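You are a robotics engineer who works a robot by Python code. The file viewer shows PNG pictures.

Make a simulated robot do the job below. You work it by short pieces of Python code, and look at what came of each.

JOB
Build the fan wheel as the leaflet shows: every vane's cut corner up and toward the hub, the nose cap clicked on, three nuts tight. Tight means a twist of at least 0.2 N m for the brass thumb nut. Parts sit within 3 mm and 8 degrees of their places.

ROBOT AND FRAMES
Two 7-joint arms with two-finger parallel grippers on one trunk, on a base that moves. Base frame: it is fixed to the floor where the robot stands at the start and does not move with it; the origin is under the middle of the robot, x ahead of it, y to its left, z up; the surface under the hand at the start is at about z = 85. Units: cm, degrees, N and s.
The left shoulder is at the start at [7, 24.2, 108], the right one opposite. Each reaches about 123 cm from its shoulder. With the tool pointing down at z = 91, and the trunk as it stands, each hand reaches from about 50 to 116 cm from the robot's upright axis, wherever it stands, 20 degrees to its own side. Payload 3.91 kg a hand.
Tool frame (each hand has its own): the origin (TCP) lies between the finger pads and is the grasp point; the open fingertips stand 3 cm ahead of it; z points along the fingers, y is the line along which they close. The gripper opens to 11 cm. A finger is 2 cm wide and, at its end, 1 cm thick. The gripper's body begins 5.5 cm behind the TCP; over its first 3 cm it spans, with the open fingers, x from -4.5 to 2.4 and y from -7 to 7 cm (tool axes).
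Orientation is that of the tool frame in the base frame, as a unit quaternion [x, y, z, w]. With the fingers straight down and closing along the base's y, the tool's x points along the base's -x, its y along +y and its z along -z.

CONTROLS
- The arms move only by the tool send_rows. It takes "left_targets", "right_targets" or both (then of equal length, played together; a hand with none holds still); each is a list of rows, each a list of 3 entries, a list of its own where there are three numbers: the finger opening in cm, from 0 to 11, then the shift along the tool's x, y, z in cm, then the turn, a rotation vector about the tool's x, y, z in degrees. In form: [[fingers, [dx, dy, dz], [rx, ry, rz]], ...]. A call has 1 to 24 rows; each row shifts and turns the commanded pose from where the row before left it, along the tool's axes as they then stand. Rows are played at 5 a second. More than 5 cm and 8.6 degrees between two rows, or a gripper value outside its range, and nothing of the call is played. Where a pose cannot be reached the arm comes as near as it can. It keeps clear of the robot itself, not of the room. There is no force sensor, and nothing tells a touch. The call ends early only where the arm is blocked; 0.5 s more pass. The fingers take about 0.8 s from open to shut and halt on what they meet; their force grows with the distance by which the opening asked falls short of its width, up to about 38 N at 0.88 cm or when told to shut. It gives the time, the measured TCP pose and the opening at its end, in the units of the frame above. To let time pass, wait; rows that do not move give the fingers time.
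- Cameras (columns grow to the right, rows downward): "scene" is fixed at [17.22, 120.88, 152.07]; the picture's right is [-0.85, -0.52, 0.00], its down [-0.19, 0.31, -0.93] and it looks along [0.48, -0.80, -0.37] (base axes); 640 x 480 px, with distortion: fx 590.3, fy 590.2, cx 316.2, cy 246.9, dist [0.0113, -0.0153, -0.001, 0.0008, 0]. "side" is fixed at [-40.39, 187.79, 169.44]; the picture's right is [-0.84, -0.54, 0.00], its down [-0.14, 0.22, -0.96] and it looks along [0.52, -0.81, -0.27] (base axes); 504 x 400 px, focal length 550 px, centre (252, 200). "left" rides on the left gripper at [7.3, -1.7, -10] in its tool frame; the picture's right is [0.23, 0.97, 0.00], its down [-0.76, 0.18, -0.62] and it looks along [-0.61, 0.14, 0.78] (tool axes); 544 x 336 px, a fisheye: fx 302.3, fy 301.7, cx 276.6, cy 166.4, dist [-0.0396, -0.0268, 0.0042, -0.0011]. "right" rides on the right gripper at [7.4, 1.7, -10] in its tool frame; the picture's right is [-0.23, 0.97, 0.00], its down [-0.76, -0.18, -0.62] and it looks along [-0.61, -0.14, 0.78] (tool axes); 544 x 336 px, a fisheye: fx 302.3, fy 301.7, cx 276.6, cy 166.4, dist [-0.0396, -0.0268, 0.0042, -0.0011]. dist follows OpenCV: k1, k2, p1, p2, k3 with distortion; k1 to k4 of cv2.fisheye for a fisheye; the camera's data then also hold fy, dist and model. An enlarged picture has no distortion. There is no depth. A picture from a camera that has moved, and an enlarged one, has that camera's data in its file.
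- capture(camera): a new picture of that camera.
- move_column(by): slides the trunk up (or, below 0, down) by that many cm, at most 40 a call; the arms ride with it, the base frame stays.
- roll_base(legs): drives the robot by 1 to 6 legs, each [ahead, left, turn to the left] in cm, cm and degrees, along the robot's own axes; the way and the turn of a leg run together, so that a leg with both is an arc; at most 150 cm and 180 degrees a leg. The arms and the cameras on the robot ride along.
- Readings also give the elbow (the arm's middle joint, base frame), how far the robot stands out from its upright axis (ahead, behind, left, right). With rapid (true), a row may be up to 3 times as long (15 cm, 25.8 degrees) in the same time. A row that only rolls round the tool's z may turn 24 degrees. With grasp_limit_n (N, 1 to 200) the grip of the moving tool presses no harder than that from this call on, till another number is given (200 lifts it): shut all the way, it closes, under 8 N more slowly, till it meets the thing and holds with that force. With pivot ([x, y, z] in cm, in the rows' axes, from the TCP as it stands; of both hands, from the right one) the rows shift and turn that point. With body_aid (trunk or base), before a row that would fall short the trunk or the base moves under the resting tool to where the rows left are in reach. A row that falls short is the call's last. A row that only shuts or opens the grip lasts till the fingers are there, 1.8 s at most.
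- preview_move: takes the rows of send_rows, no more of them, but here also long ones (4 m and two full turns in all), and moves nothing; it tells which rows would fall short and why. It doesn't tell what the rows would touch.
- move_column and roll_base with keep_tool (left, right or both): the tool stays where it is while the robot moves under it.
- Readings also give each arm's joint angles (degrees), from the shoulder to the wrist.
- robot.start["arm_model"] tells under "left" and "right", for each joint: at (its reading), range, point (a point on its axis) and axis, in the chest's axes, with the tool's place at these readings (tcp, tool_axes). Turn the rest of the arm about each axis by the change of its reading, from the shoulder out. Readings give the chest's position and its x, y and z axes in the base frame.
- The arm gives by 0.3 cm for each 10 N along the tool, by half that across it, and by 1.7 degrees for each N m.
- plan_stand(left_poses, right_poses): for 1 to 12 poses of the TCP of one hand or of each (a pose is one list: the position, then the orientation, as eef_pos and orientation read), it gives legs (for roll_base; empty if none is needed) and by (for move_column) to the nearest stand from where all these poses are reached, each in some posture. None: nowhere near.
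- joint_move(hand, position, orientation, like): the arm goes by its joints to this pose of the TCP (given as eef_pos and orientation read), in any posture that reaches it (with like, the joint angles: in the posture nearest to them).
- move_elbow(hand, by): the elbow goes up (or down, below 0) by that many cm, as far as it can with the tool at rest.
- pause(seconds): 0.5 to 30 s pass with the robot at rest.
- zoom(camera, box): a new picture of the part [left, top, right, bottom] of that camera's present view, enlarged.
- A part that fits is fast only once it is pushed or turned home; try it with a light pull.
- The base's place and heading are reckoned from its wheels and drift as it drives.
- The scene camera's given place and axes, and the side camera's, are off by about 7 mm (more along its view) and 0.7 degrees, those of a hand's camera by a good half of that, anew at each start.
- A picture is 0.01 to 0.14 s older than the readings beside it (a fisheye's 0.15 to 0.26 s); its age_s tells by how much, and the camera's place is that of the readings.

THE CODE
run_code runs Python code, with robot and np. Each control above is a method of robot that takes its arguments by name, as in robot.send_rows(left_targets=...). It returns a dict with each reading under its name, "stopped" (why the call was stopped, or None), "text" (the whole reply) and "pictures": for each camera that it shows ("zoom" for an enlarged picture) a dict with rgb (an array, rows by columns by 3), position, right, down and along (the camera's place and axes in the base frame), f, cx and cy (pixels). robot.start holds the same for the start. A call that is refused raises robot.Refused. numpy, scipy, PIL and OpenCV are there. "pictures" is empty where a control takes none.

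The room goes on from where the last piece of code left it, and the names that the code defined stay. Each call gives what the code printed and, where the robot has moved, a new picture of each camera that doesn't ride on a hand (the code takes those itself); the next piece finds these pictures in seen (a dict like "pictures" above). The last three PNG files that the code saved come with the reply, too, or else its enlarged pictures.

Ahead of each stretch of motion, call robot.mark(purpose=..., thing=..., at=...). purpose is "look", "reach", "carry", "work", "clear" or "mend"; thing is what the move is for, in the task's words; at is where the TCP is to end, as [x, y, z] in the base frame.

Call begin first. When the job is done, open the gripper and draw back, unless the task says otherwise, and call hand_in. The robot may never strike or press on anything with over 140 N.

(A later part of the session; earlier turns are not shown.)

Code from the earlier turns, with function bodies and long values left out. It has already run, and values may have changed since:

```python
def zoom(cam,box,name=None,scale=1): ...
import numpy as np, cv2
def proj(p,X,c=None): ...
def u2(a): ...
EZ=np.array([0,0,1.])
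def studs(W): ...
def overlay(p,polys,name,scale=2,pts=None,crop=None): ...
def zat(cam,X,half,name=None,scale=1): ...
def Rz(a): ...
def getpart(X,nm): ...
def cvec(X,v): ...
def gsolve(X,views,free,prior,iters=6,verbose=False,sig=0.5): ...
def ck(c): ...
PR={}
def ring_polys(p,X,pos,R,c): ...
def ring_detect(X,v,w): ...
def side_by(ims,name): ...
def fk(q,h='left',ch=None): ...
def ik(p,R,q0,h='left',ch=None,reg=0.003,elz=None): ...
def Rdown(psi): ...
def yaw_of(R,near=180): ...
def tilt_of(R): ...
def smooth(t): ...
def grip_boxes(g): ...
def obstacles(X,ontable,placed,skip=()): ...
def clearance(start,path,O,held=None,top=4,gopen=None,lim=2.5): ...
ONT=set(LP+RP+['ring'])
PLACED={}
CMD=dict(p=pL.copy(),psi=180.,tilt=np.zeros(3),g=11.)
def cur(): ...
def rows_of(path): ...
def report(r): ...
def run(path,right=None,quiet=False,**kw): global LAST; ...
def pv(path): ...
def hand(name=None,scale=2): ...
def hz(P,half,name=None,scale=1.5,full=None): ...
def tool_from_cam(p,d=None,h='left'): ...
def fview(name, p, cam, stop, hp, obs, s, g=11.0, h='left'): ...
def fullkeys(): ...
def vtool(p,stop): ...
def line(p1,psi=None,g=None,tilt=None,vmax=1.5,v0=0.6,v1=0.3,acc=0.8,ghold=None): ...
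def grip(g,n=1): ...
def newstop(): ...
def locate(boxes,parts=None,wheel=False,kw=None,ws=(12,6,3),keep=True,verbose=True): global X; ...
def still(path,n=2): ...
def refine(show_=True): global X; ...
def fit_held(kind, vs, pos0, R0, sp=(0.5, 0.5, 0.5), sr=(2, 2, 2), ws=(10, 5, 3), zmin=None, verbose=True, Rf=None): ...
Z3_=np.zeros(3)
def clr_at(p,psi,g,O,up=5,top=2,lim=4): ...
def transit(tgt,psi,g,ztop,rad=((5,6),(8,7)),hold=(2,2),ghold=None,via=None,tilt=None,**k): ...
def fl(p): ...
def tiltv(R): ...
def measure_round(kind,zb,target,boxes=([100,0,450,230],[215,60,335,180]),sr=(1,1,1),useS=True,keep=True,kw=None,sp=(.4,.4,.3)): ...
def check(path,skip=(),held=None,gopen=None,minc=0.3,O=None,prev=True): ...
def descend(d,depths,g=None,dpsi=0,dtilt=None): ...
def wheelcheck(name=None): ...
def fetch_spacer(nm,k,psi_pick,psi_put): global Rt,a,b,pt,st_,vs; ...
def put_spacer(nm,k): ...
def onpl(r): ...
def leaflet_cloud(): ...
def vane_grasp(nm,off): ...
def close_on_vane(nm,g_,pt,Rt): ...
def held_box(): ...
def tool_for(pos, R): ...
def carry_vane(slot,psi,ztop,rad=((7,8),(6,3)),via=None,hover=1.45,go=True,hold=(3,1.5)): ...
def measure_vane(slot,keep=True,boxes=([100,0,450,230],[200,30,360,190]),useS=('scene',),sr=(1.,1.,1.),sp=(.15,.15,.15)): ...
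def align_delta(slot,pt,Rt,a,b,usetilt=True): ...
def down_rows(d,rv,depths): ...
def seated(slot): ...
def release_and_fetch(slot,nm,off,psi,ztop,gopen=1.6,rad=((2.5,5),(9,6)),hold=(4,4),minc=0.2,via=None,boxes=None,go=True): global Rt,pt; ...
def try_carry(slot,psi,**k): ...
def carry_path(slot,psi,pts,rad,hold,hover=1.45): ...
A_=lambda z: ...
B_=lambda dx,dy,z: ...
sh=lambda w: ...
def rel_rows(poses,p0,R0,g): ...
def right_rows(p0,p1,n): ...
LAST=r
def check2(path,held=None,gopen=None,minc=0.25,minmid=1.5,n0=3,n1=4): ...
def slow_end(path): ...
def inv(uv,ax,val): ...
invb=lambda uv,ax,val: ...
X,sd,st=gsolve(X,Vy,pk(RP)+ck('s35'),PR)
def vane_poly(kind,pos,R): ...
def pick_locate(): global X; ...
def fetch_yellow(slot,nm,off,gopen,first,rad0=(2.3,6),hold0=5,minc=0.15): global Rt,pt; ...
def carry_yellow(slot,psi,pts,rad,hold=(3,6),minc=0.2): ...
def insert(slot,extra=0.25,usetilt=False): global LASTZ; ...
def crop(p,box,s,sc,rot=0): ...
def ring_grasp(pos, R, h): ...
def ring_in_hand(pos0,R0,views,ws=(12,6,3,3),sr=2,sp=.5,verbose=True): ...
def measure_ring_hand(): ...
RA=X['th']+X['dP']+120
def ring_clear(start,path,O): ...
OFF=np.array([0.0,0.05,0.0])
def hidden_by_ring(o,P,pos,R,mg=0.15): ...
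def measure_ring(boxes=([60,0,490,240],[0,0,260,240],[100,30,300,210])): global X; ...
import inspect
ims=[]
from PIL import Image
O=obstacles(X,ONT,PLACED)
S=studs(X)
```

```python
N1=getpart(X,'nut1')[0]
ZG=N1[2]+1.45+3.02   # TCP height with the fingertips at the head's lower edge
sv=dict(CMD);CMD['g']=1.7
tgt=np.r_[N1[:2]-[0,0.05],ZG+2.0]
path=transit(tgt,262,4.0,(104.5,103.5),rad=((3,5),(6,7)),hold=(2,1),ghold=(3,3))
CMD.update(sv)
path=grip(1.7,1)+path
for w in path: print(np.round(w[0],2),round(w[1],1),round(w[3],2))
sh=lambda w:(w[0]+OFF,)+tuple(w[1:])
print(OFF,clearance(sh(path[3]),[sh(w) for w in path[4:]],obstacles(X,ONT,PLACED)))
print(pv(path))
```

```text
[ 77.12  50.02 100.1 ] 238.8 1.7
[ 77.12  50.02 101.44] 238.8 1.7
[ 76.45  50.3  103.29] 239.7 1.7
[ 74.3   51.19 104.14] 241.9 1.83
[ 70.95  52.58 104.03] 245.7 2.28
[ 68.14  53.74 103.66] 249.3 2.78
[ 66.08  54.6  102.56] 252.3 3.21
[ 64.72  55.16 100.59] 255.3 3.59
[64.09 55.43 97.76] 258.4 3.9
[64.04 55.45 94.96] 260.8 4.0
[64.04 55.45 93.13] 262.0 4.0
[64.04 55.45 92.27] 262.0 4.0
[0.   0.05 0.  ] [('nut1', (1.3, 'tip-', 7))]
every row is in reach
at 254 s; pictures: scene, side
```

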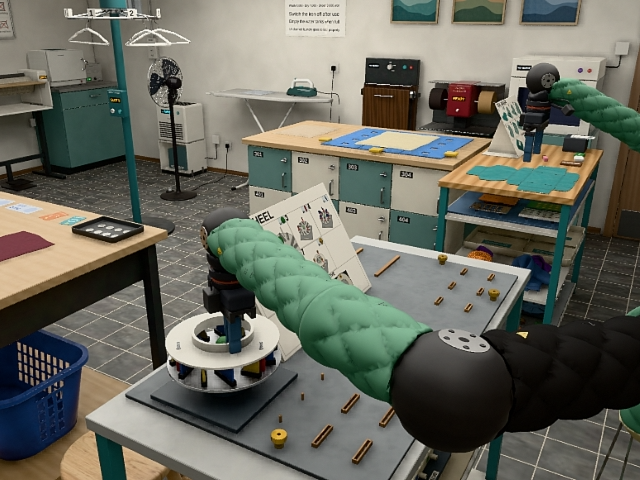

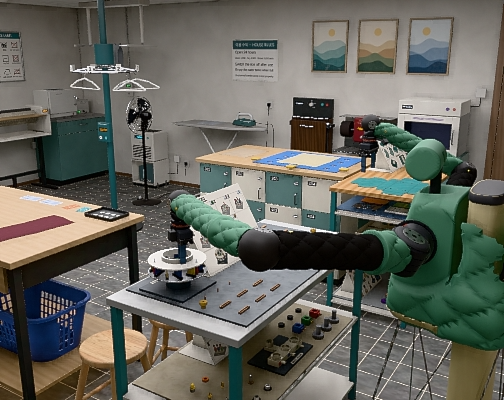

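```python
robot.mark(purpose='clear',thing='ring',at=[float(v) for v in path[0][0]])
run(path[:1],quiet=True,grasp_limit_n=200)
robot.mark(purpose='reach',thing='brass thumb nut',at=[float(v) for v in np.r_[N1[:2],ZG]])
run(still(path[1:],2))
h=hand('a.png')
z=zat('scene',N1+2*EZ,30,'b.png',1.2)
vS=dict(p=zoom('scene',[155,280,295,400]),cam='scene')
rb,rRb,ims2=ring_in_hand(PLACED['ring'][0],Rz(RA) if Rz(RA).shape==(3,3) else None,[vS],ws=(8,4,3),sp=np.array([.3,.3,.05]),sr=np.array([.3,.3,1]))
print(yaw_of(rRb,RA),tiltv(rRb));ims2[0].save('c.png')
```

```text
t 257.3 pos [64.01 55.54 92.18] psi 261.89 tilt [-0.064  0.248] g 3.99 | meas-cmd [-0.027  0.092 -0.093] q [118.4, 80.7, -117.3, 111.6, 94.3, -89.1, 111.7] stopped None
ring [81.728 47.379 97.17 ] x [-0.132 -0.011  0.02   0.005  0.022 -0.404] sd [0.051 0.052 0.041 0.06  0.061 0.192] [(130, 17, 0.1)]
180.7432230638044 [0.005 0.022]
at 257 s; pictures: scene, side, a.png, b.png, c.png
```

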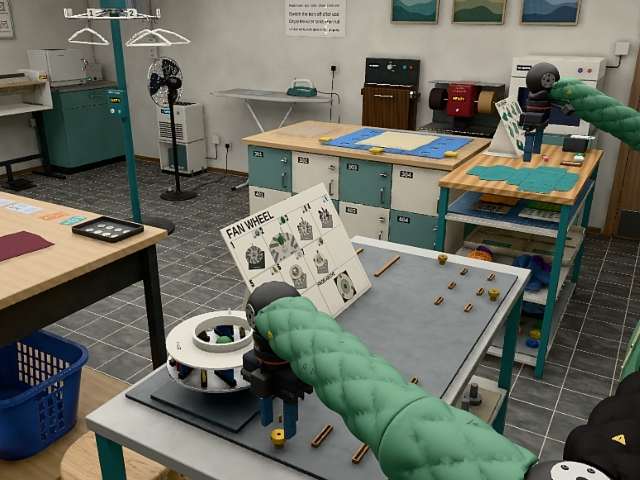

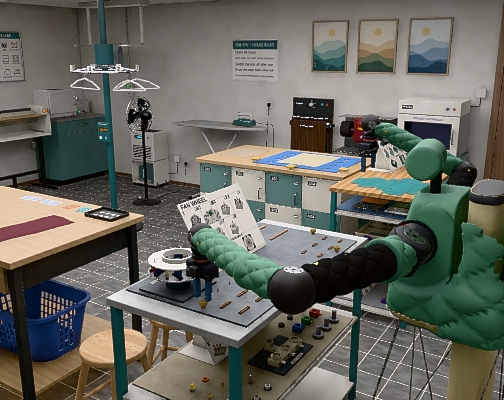

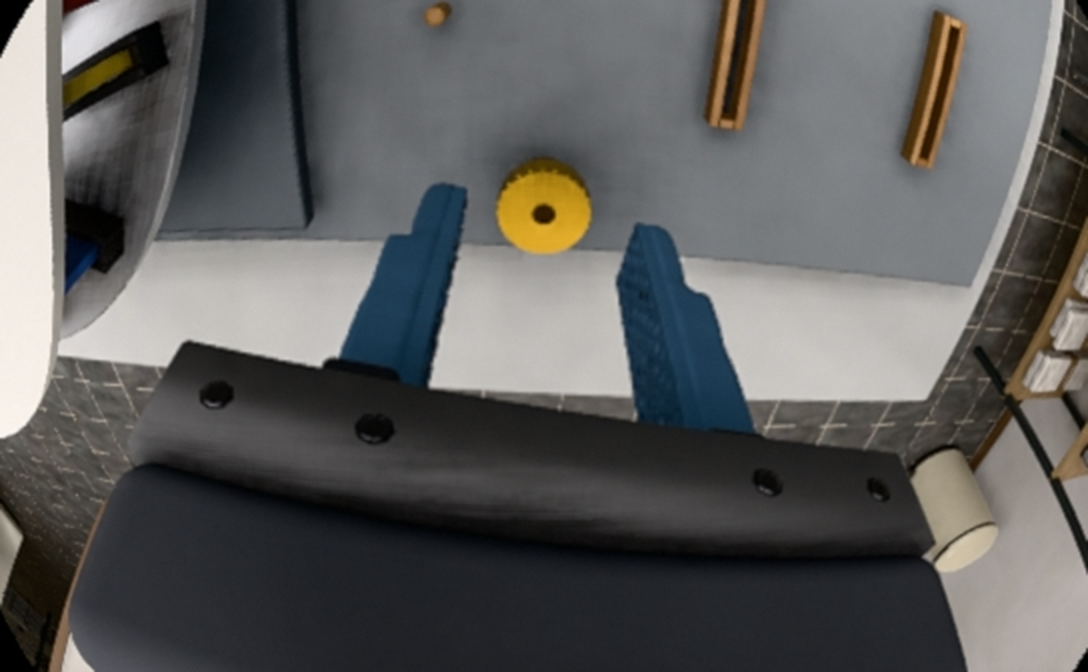

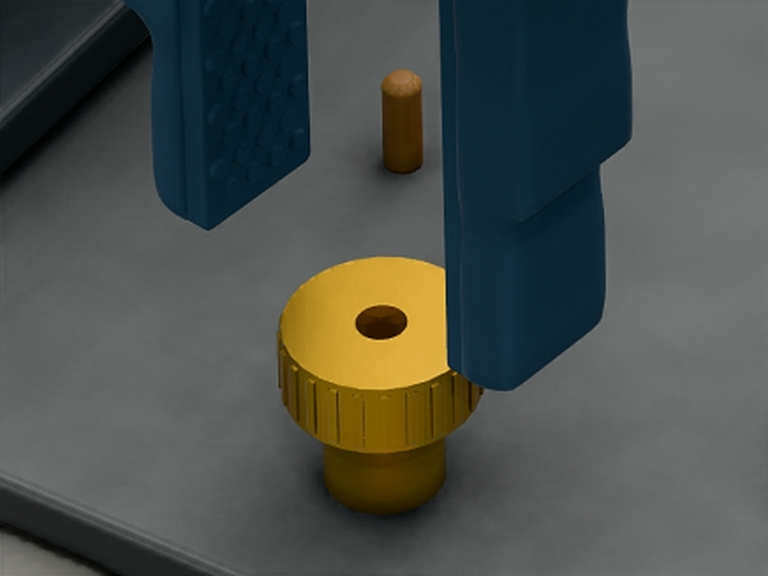

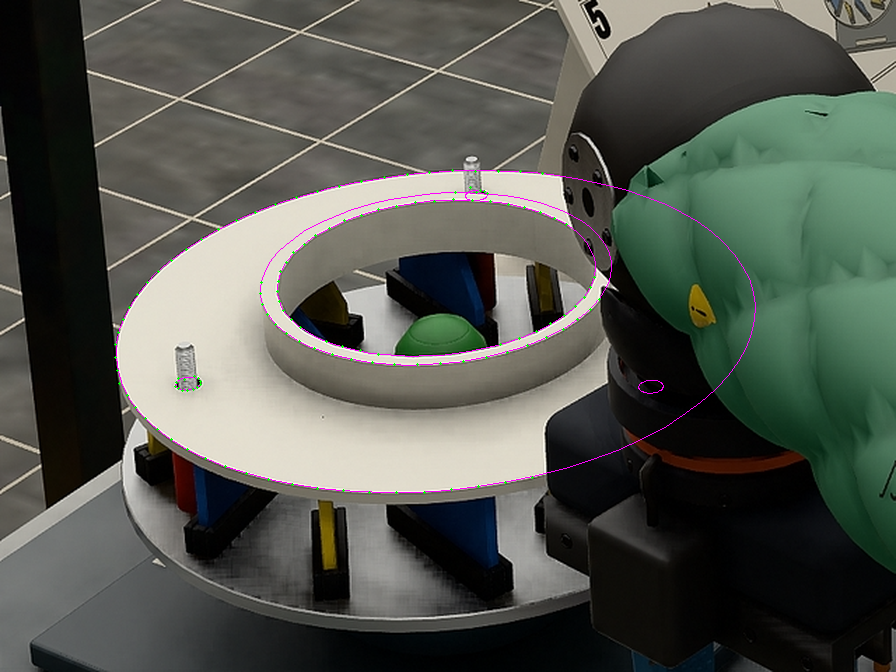

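```python
for k,v in zip(('rg.x','rg.y','rg.z','rg.a','rg.tx','rg.ty'),(rb[0],rb[1],97.16,180.75,0,0)): X[k]=v
PLACED['ring']=(np.r_[rb[:2],97.16],180.75)
zoom('scene',[255,235,375,325],'a.png',1.8)
def nut_pick_measure(name):
    N=getpart(X,name)[0]
    s=newstop();p=zoom('left',[222,60,322,150]);v=dict(p=p,cam='left',stop=s)
    pt,Rt=vtool(p,s)
    a,b,ims=fit_held('nut',[v],N,np.eye(3),sp=(.5,.5,.15),sr=(.3,.3,.01))
    a2,b2,ims2=fit_held('nut',[dict(p=zat('scene',N+EZ,16),cam='scene')],N,np.eye(3),sp=(.5,.5,.01),sr=(.3,.3,.01))
    print('tool (reading)',pt,'cmd',CMD['p'],'nut in tool',Rt.T@(a-pt),'nut - tool',a-pt)
    side_by(ims+ims2,'b.png')
    return pt,Rt,a,a2
pt,Rt,a,a2=nut_pick_measure('nut1')
```

```text
nut at [64.035 55.486 85.933] x [-0.002 -0.012  0.13  -0.118  0.013 -0.   ] sd [0.007 0.006 0.012 0.14  0.196 0.01 ] [(146, 0.3)]
nut at [64.002 55.563 85.804] x [-0.035  0.065  0.001  0.267 -0.284  0.   ] sd [0.008 0.01  0.01  0.142 0.138 0.01 ] [(80, 0.28)]
tool (reading) [63.999 55.621 92.32 ] cmd [64.037 55.448 92.273] nut in tool [ 0.141 -0.072  6.386] nut - tool [ 0.036 -0.135 -6.387]
at 257 s; pictures: a.png, b.png
```

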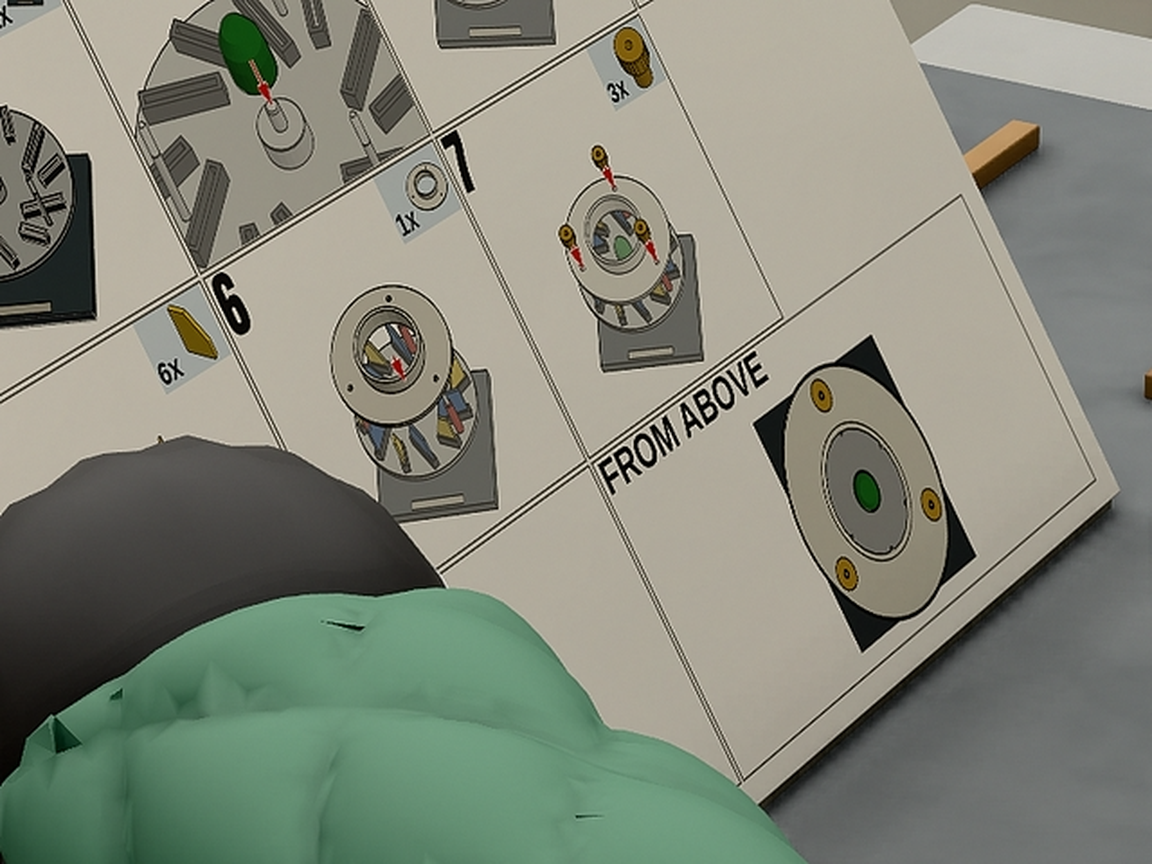

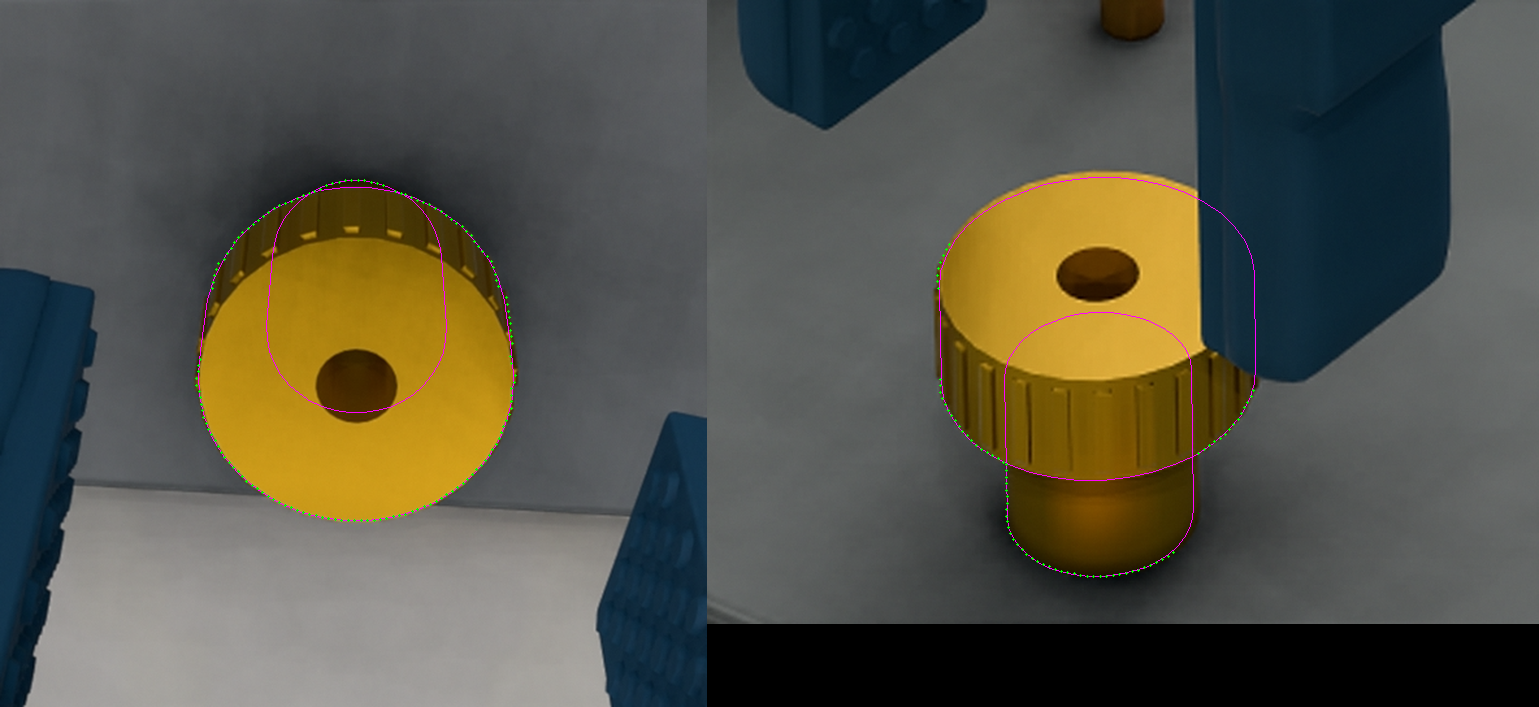

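```python
d=Rt@np.array([0.12,-0.07,0]);d[2]=0
path=descend(d,[0.9,1.6,1.96,1.96])
path=[(w[0],w[1],w[2],g) for w,g in zip(path,[3.8,3.6,3.4,3.4])]
run(path,quiet=True)
run(grip(0,3),grasp_limit_n=18)
def nut_in_hand(zb=4.47,scene=True,name='b.png',sr=(1.5,1.5,.01)):
    s=newstop();p=zoom('left',[222,70,322,160]);v=dict(p=p,cam='left',stop=s)
    pt,Rt=vtool(p,s)
    a,b,ims=fit_held('nut',[v],pt+Rt@[0,0,zb],np.eye(3),sp=(.3,.3,.2),sr=sr)
    print('nut in tool',Rt.T@(a-pt),'axis in tool',np.degrees(Rt.T@b[:,2])[:2])
    if scene: ims.append(Image.fromarray(zat('scene',a+EZ,16)['rgb']))
    side_by(ims,name)
    return Rt.T@(a-pt),Rt.T@b
nh,nR=nut_in_hand()
qn=np.array(LAST['left_joint angles'])
try:
    for i in range(3):
        print(ik(np.r_[S[i][:2],103],Rdown(300),np.array([117,64,-113,96,101,-90,150.])))
except Exception as e: print(e)
```

```text
t 260.2 pos [64.04 55.37 90.5 ] psi 261.89 tilt [0.011 0.162] g 2.51 | meas-cmd [-0.05   0.051  0.187] q [116.7, 80.8, -117.4, 111.8, 93.3, -87.3, 111.8] stopped None
nut at [63.842 55.379 86.046] x [ 0.01  -0.125  0.066 -0.298 -0.147 -0.   ] sd [0.005 0.005 0.01  0.123 0.176 0.01 ] [(121, 0.2)]
nut in tool [ 0.123 -0.027  4.404] axis in tool [-0.34   0.243]
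(array([ 113.585,   56.263, -112.231,   76.958,  103.223,  -90.832,  138.249]), np.float64(0.0006813610236433738))
(array([ 118.792,   65.507, -112.407,  101.178,  102.34 ,  -91.842,  153.553]), np.float64(0.0001366404950899654))
(array([ 113.095,   49.841, -110.895,   84.101,  105.099,  -88.824,  151.382]), np.float64(0.00039762771371973886))
at 260 s; pictures: scene, side, b.png
```

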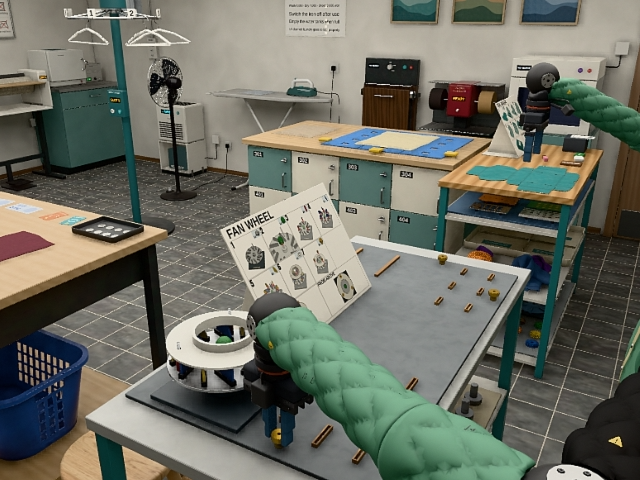

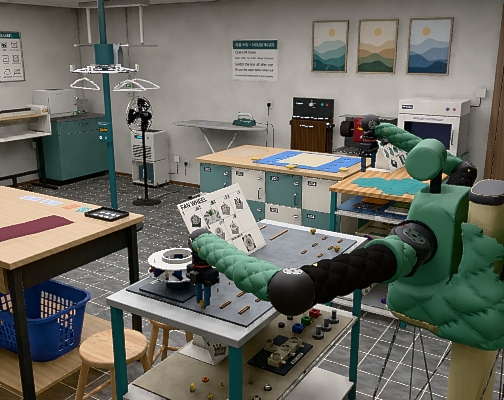

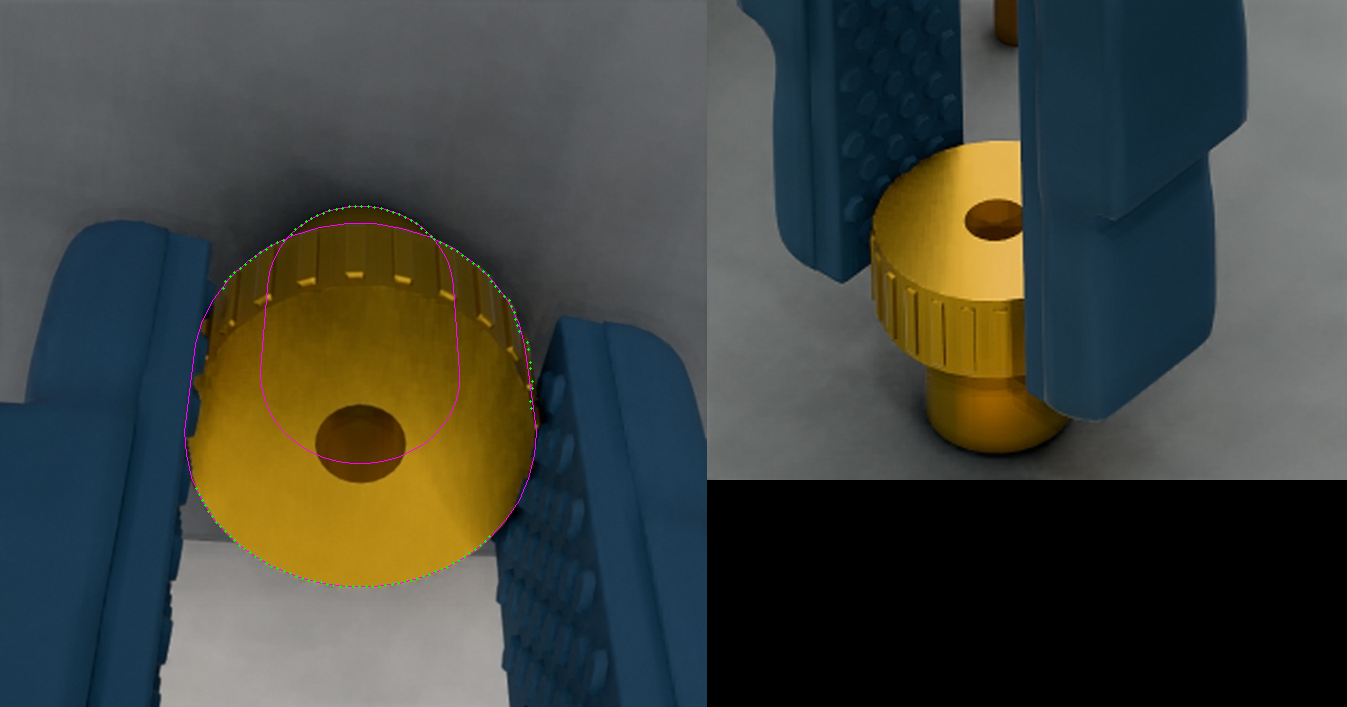

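```python
ONT.discard('nut1')
NH=np.array([0.10,-0.02,4.44])
def nutcloud(nh):
    P=[]
    for r,z in((.77,0),(.77,.7),(1.29,1.41),(1.29,2.36)):
        for a_ in range(0,360,20): P.append(np.array([nh[0],nh[1],nh[2]-z])+r*u2(a_))
    return np.array(P)
def tcp_for(pos,psi,nh): return np.asarray(pos,float)-Rdown(psi)@nh
PSI0=326
tgt=tcp_for(np.r_[S[0][:2],98.70+1.0],PSI0,NH)-OFF
path=transit(tgt,PSI0,0,(104.0,106.2),rad=((9,7),(8,1.6)),hold=(2,1))
for w in path: print(np.round(w[0],2),round(w[1],1),round(w[3],2))
try:
    check(path,held=nutcloud(NH),gopen=2.55)
except Exception as e: print('ERR',repr(e))
```

```text
[64.09 55.32 91.76] 262.0 0.0
[64.09 55.32 94.75] 265.5 0.0
[64.45 55.31 98.6 ] 272.7 0.0
[ 65.63  55.28 101.61] 279.8 0.0
[ 67.7   55.23 103.65] 286.9 0.0
[ 70.62  55.16 104.63] 294.6 0.0
[ 73.88  55.08 104.99] 302.7 0.0
[ 77.32  55.   105.34] 310.8 0.0
[ 81.03  54.91 105.63] 318.6 0.0
[ 83.94  54.84 105.58] 323.6 0.0
[ 85.64  54.79 105.  ] 326.0 0.0
[ 85.82  54.79 104.14] 326.0 0.0
ERR ValueError('operands could not be broadcast together with shapes (72,) (5050,3) ')
at 260 s; pictures: none, as the robot has not moved
```

```python
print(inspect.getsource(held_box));print(grip_boxes(2.55))
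HBN=(np.array([-1.2,-1.3,2.05]),np.array([1.4,1.3,4.45]))
try:
    check(path,held=HBN,gopen=2.55)
except Exception as e: print('ERR',repr(e))
```

```text
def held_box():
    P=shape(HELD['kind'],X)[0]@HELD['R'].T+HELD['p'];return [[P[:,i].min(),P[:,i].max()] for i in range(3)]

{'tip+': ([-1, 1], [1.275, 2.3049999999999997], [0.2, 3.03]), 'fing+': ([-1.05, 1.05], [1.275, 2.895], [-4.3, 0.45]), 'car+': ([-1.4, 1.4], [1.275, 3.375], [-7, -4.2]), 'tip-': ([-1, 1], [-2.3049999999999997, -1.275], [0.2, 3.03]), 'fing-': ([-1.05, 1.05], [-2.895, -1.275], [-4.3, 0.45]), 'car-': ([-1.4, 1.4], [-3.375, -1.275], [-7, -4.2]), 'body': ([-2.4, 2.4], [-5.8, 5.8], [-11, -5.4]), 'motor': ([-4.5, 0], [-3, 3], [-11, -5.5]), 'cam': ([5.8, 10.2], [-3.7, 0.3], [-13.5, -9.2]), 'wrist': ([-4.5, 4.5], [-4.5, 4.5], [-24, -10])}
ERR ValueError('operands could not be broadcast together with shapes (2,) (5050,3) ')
at 260 s; pictures: none, as the robot has not moved
```

```python
HBN=[[-1.3,1.4],[-1.3,1.3],[2.05,4.47]]
check(path,held=HBN,gopen=2.55)
robot.mark(purpose='carry',thing='brass thumb nut',at=[float(v) for v in tgt])
run(still(path,3))
h=hand('a.png')
zat('scene',np.r_[S[0][:2],99.3],20,'c.png',1.3)
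nh,nR=nut_in_hand(4.44,scene=False)
```

```text
12 rows; clearance [('stud0', (0.97, 'held', 11)), ('put_ring', (1.74, 'held', 11))]
t 263.3 pos [ 85.93  55.05 104.11] psi 326.17 tilt [0.1   0.329] g 2.51 | meas-cmd [ 0.111  0.26  -0.03 ] q [117.4, 56.6, -115.0, 78.2, 104.7, -91.3, 164.7] stopped None
nut at [86.016 54.987 99.677] x [ 0.099 -0.041 -0.004 -0.062 -0.328 -0.   ] sd [0.005 0.004 0.01  0.154 0.128 0.01 ] [(123, 0.22)]
nut in tool [ 0.105 -0.021  4.443] axis in tool [-0.603  0.217]
at 263 s; pictures: scene, side, a.png, c.png, b.png
```

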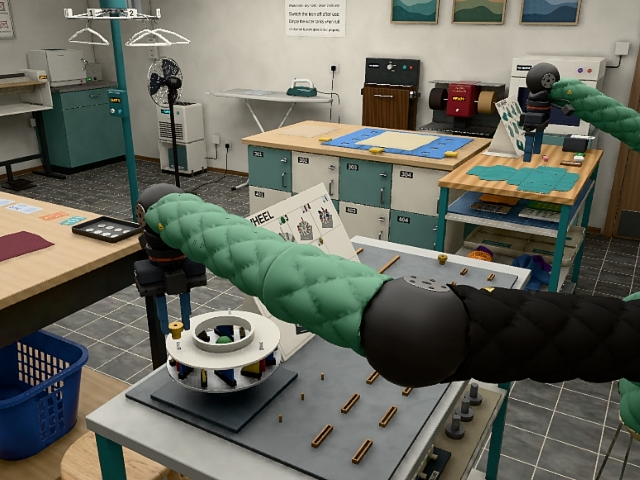

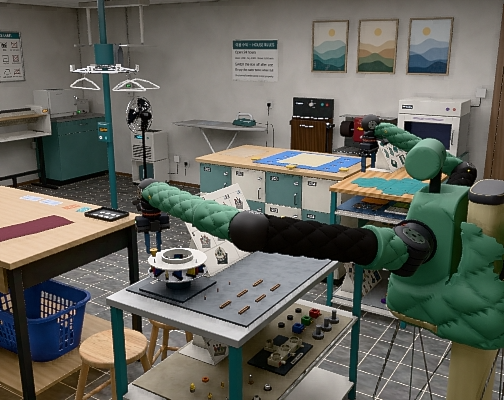

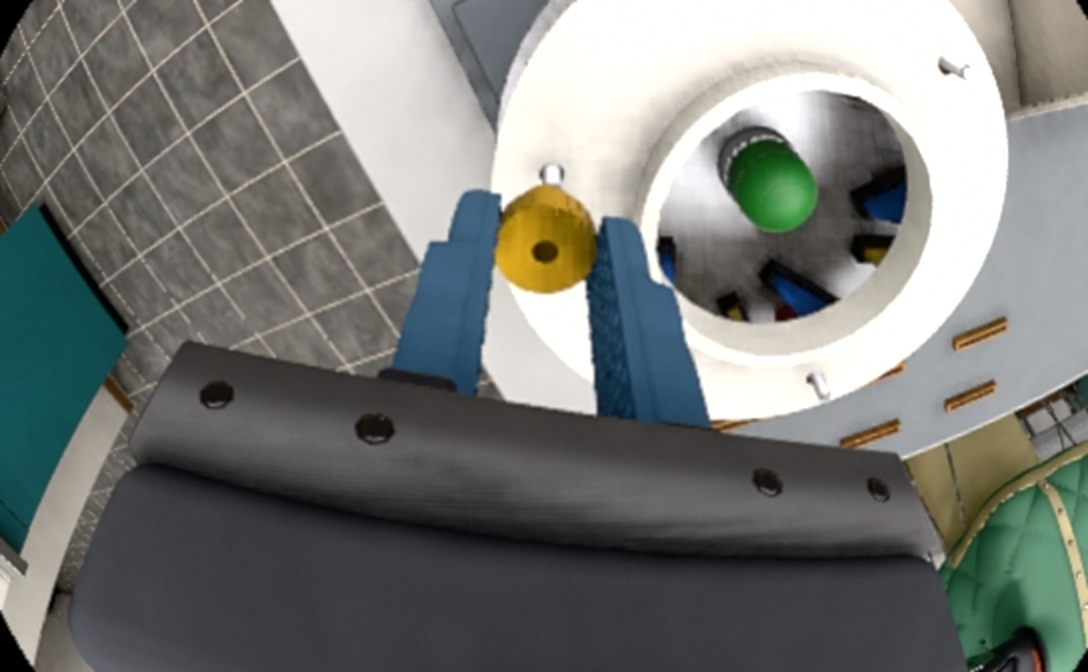

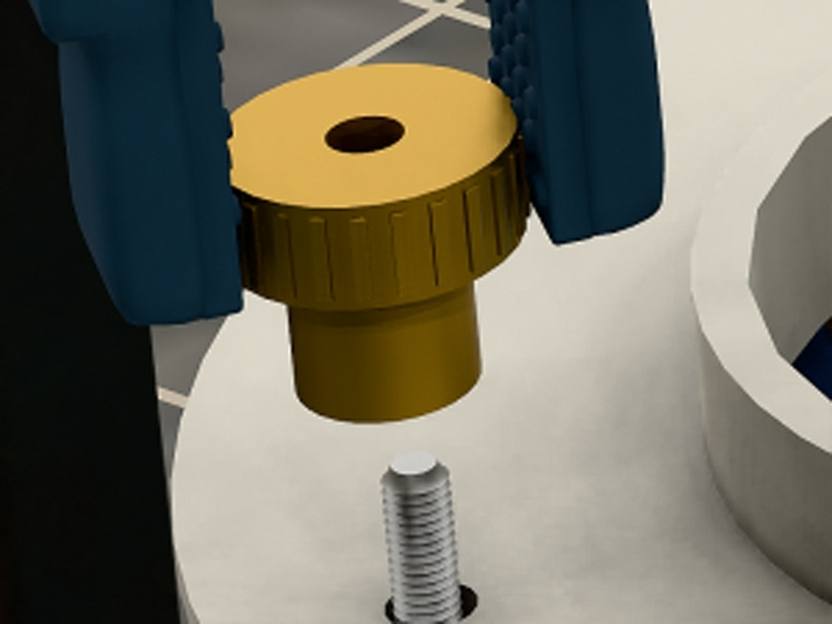

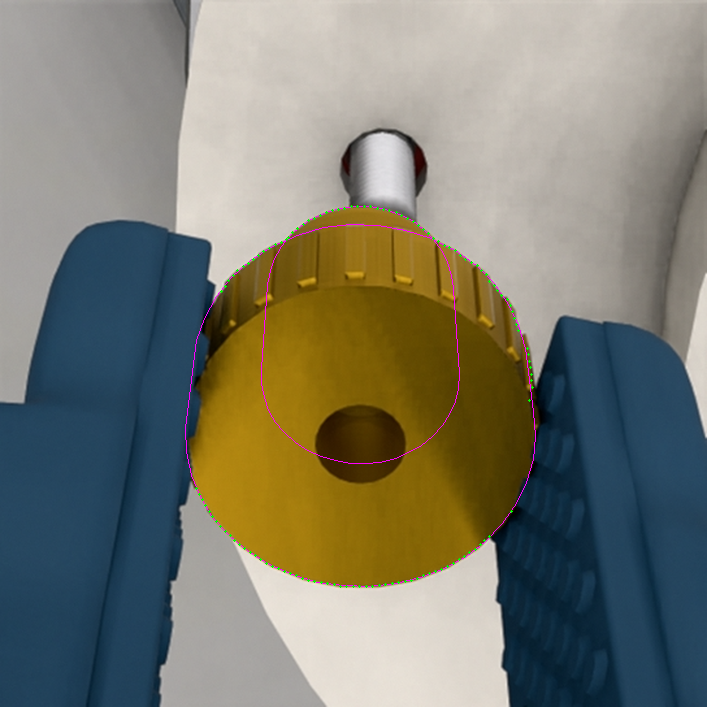

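```python
def ring_locate(boxes=([230,0,520,220],[230,40,350,160]),name='a.png'):
    global X
    s=newstop();vs=[dict(name='%s_%d'%(s,i),p=zoom('left',b_),cam='left',stop=s,parts=[],wheel=False,kw={}) for i,b_ in enumerate(boxes)]
    for w in(10,6,3,3):
        for v in vs: ring_detect(X,v,w)
        X,sd,st=gsolve(X,vs,ck(s),PR,sig=max(.5,w/5))
    pt,Rt=vtool(vs[0]['p'],s);print('tool',pt,round(yaw_of(Rt,CMD['psi']),2),tilt_of(Rt)[:2],'vis-cmd',pt-CMD['p'],'sd',np.array([sd[k] for k in ck(s)]),st)
    return pt,Rt,vs
def stud_polys(p,cv,S_):
    out=[]
    for s_ in S_:
        for z in(97.16,98.58):
            out.append(proj(p,[np.r_[s_[:2],z]+0.295*u2(a_) for a_ in range(0,361,20)],cv))
    return out
pt,Rt,vs=ring_locate()
rp=np.array([X['rg.x'],X['rg.y'],X['rg.z']]);rR=Rz(X['rg.a'])
side_by([overlay(v['p'],ring_polys(v['p'],X,rp,rR,cvec(X,v))+stud_polys(v['p'],cvec(X,v),S),None,1.5) for v in vs],'a.png')
nb=pt+Rt@nh;print('nut bottom (hand)',nb,'stud-nut',S[0][:2]-nb[:2])
vS=dict(p=zat('scene',np.r_[S[0][:2],99.3],20),cam='scene')
a,b,ims=fit_held('nut',[vS],nb,np.eye(3),sp=(.2,.2,.03),sr=(.5,.5,.01))
print('stud-nut (scene)',S[0][:2]-a[:2])
side_by(ims+[overlay(vS['p'],stud_polys(vS['p'],cvec(X,vS),S[:1]),None,1.3)],'b.png')
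```

```text
tool [ 85.911  55.016 104.161] 326.2 [0.031 0.275] vis-cmd [0.092 0.225 0.021] sd [0.016 0.019 0.012 0.053 0.048 0.039] {'s68_0:x0': (176, 0.16), 's68_1:x0': (32, 0.31)}
nut bottom (hand) [85.989 54.977 99.717] stud-nut [-0.076 -0.176]
nut at [85.861 55.034 99.72 ] x [-0.128  0.057  0.003  0.01  -0.04   0.   ] sd [0.04  0.039 0.029 0.311 0.362 0.01 ] [(28, 0.43)]
stud-nut (scene) [ 0.052 -0.233]
at 263 s; pictures: a.png, b.png
```

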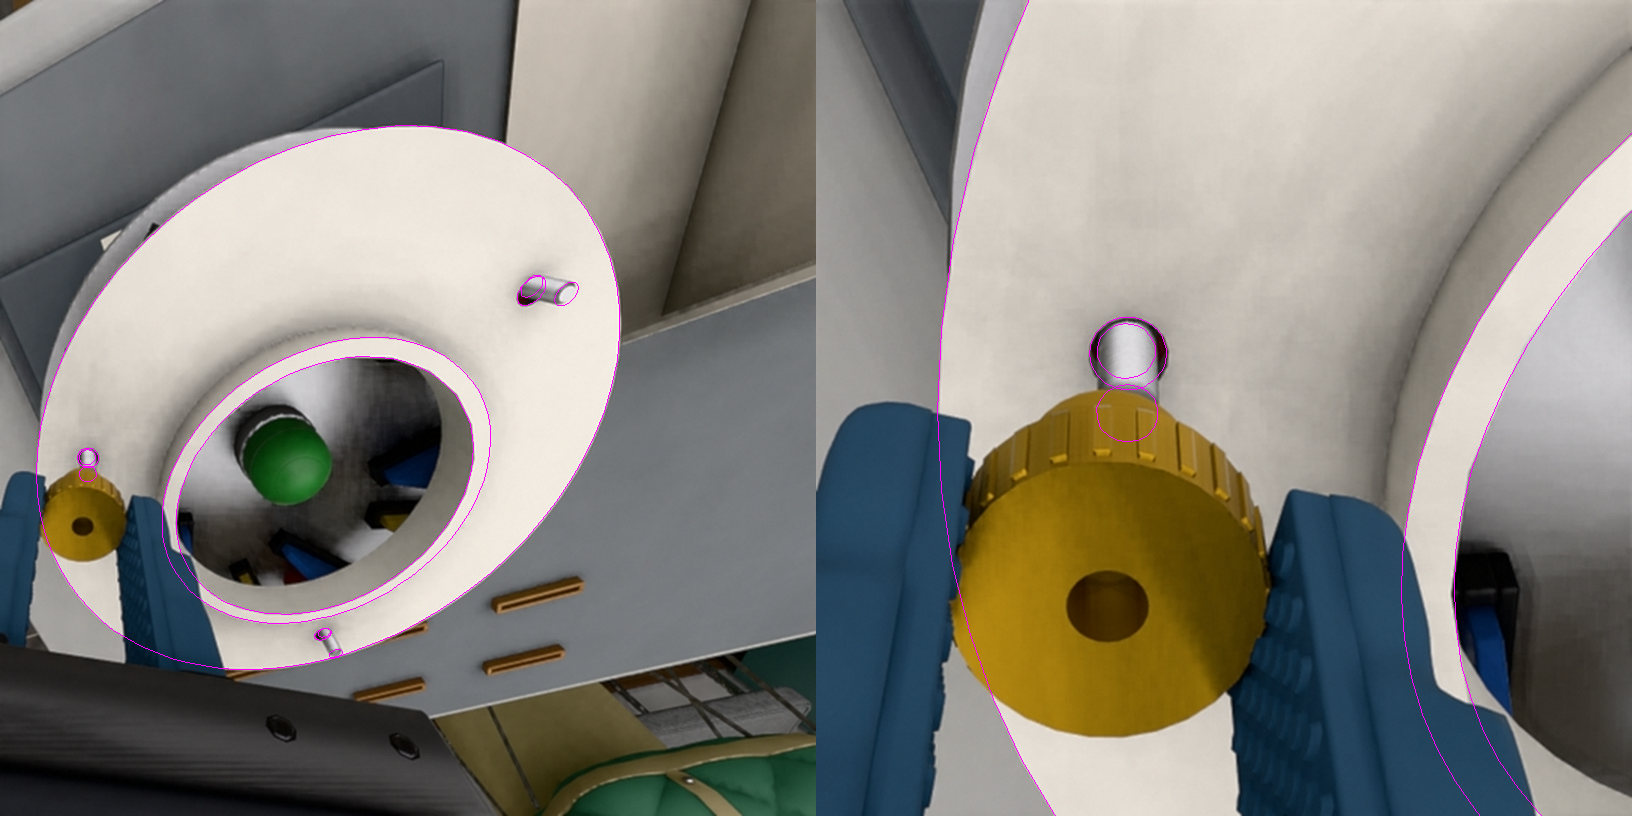

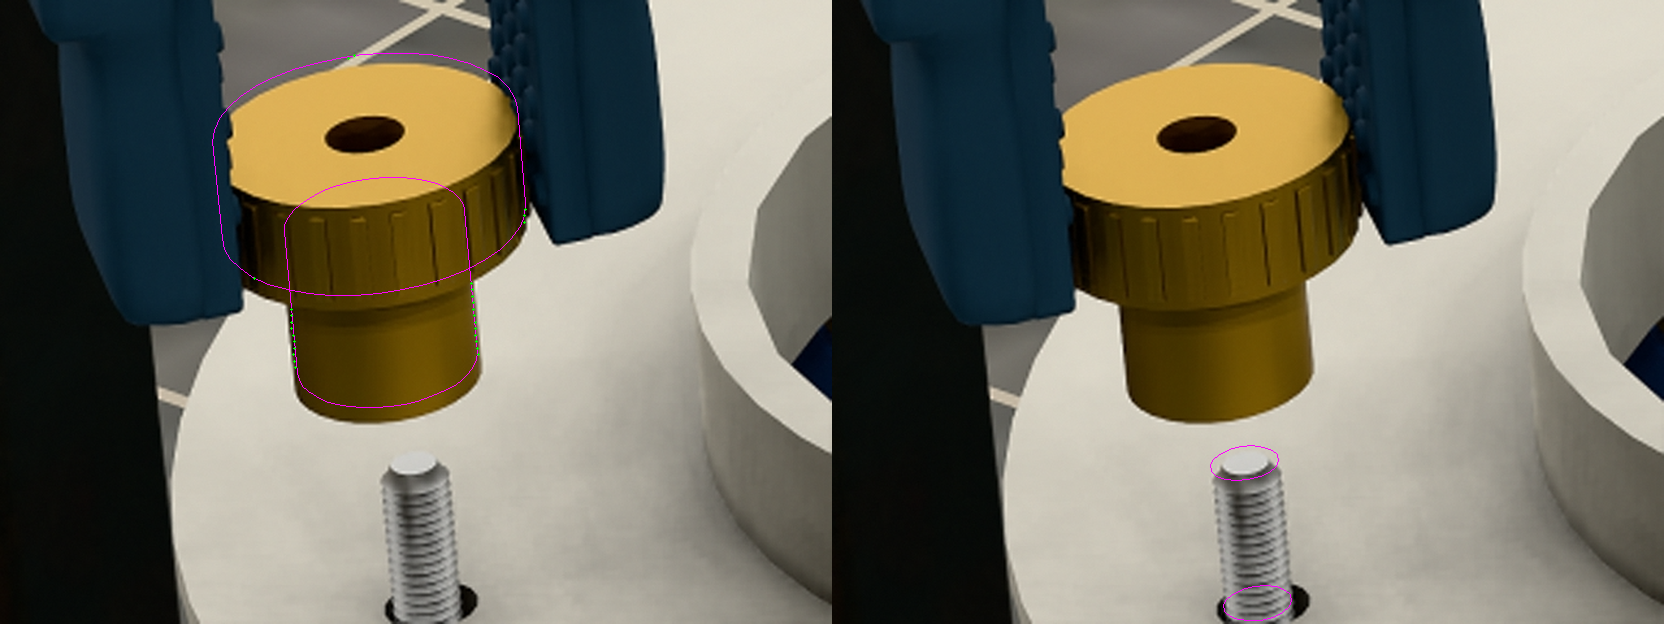

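```python
robot.mark(purpose='carry',thing='brass thumb nut',at=[float(v) for v in CMD['p']+[-0.065,-0.15,-1.4]])
run(still(descend([-0.065,-0.15],[0.5,0.8]),3))
def nut_over(i,nh,zat_=99.0,name='b.png'):
    pt,Rt,vs=ring_locate(RLB[i])
    nb=pt+Rt@nh;print('nut bottom (hand)',nb,'stud-nut',S[i][:2]-nb[:2])
    vS=dict(p=zat('scene',np.r_[S[i][:2],zat_],18),cam='scene')
    a,b,ims=fit_held('nut',[vS],nb-0.1*EZ,np.eye(3),sp=(.1,.1,.2),sr=(.5,.5,.01),ws=(16,8,4,3))
    los=(S[i][:2]-np.array([17.22,120.88]));los/=np.linalg.norm(los);lat=np.array([los[1],-los[0]])
    print('lateral stud-nut: hand %.3f scene %.3f'%((S[i][:2]-nb[:2])@lat,(S[i][:2]-a[:2])@lat),'lat',lat,'scene z at hand depth %.3f'%(a[2]+((a-nb)[:2]@los)*(152.07-a[2])/np.linalg.norm(S[i][:2]-[17.22,120.88])))
    rp=np.array([X['rg.x'],X['rg.y'],X['rg.z']]);v=vs[1]
    side_by(ims+[overlay(v['p'],ring_polys(v['p'],X,rp,Rz(X['rg.a']),cvec(X,v))+stud_polys(v['p'],cvec(X,v),S),None,1.3)],name)
    return pt,Rt,nb,a
RLB={0:([230,0,520,220],[230,40,350,160])}
pt,Rt,nb,a=nut_over(0,nh)
```

```text
t 264.4 pos [ 85.84  54.77 103.31] psi 326.17 tilt [0.1   0.329] g 2.51 | meas-cmd [ 0.086  0.13  -0.03 ] q [116.9, 56.7, -114.9, 78.8, 104.5, -90.8, 165.1] stopped None
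tool [ 85.832  54.74  103.404] 326.13 [0.039 0.27 ] vis-cmd [0.078 0.099 0.064] sd [0.016 0.018 0.012 0.051 0.049 0.039] {'s69_0:x0': (169, 0.13), 's69_1:x0': (27, 0.45)}
nut bottom (hand) [85.911 54.701 98.96 ] stud-nut [0.003 0.1  ]
nut at [85.786 54.773 98.87 ] x [-0.124  0.072  0.01  -0.698 -1.16  -0.   ] sd [0.066 0.063 0.049 0.154 0.163 0.01 ] [(82, 0.31)]
lateral stud-nut: hand -0.074 scene -0.108 lat [-0.693 -0.721] scene z at hand depth 98.792
at 264 s; pictures: scene, side, b.png
```

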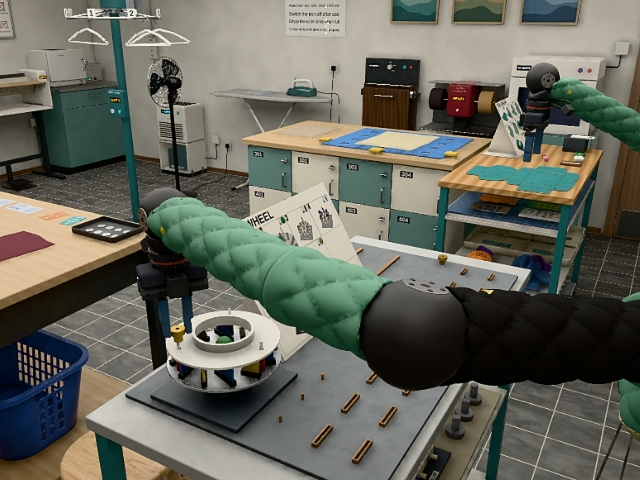

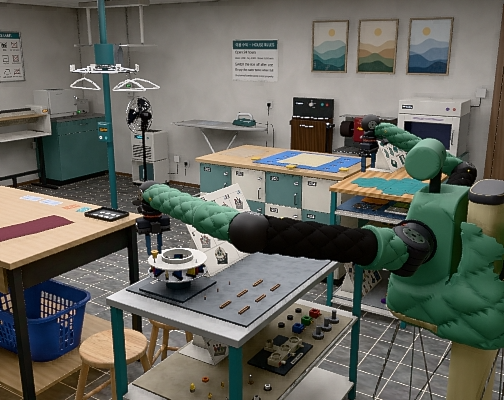

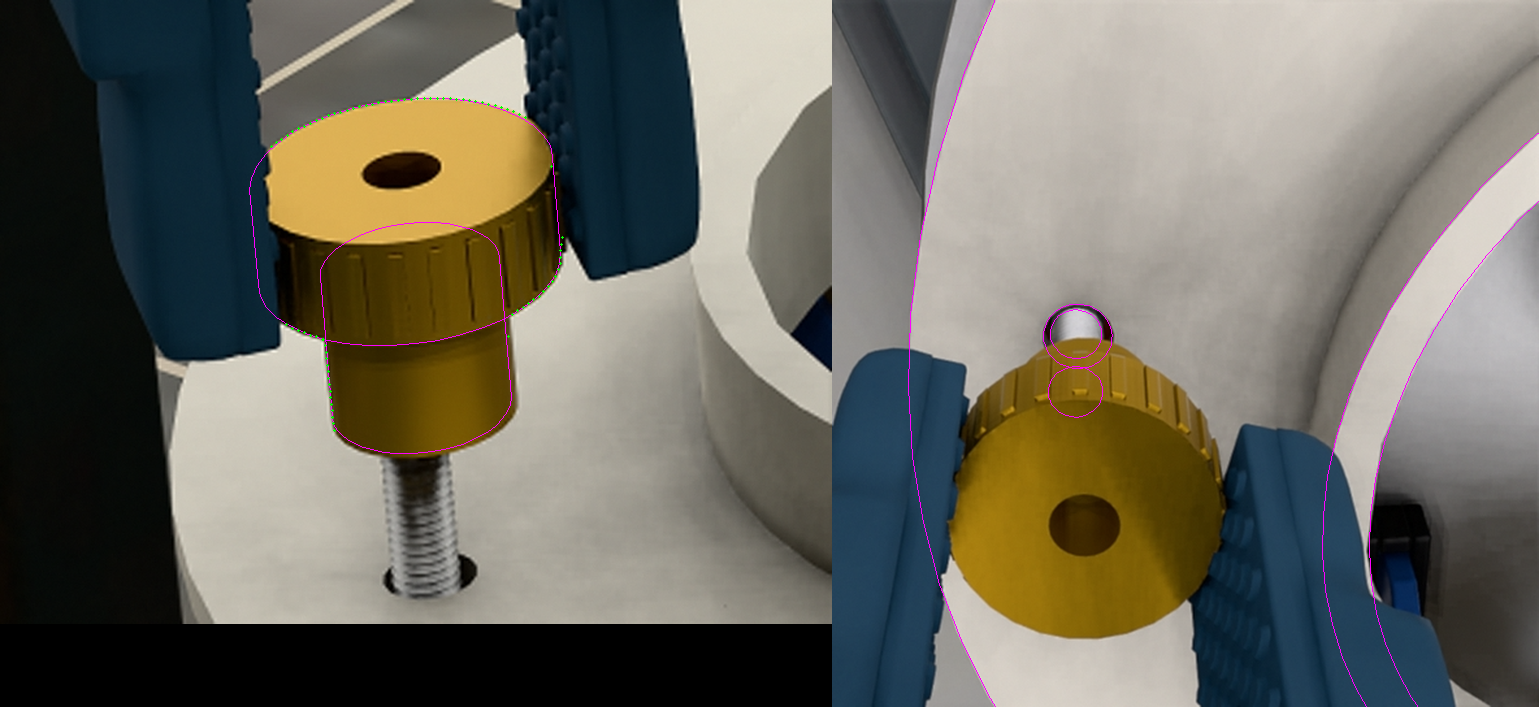

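```python
run(still(descend([0.0,0.085],[0.12,0.35,0.6]),3))
nh,nR=nut_in_hand(4.44,scene=False,name='c.png')
pt,Rt,nb,a=nut_over(0,nh)
```

```text
t 265.7 pos [ 85.84  54.7  102.75] psi 326.17 tilt [0.1   0.329] g 2.51 | meas-cmd [ 0.086 -0.025  0.01 ] q [116.5, 56.9, -114.9, 78.9, 104.3, -90.4, 165.1] stopped None
nut at [85.833 54.82  98.167] x [ 0.106 -0.041  0.007 -0.001 -0.262 -0.   ] sd [0.005 0.005 0.01  0.159 0.129 0.01 ] [(122, 0.25)]
nut in tool [ 0.111 -0.025  4.432] axis in tool [-0.562  0.311]
tool [ 85.875  54.806 102.741] 326.19 [0.011 0.321] vis-cmd [0.121 0.081 0.001] sd [0.017 0.02  0.012 0.052 0.055 0.058] {'s71_0:x0': (162, 0.16), 's71_1:x0': (18, 0.29)}
nut bottom (hand) [85.956 54.766 98.309] stud-nut [-0.043  0.036]
nut at [85.839 54.83  98.202] x [-0.117  0.065 -0.007 -0.764 -1.156  0.   ] sd [0.066 0.063 0.049 0.165 0.169 0.01 ] [(81, 0.35)]
lateral stud-nut: hand 0.004 scene -0.030 lat [-0.693 -0.721] scene z at hand depth 98.129
at 266 s; pictures: scene, side, c.png, b.png
```

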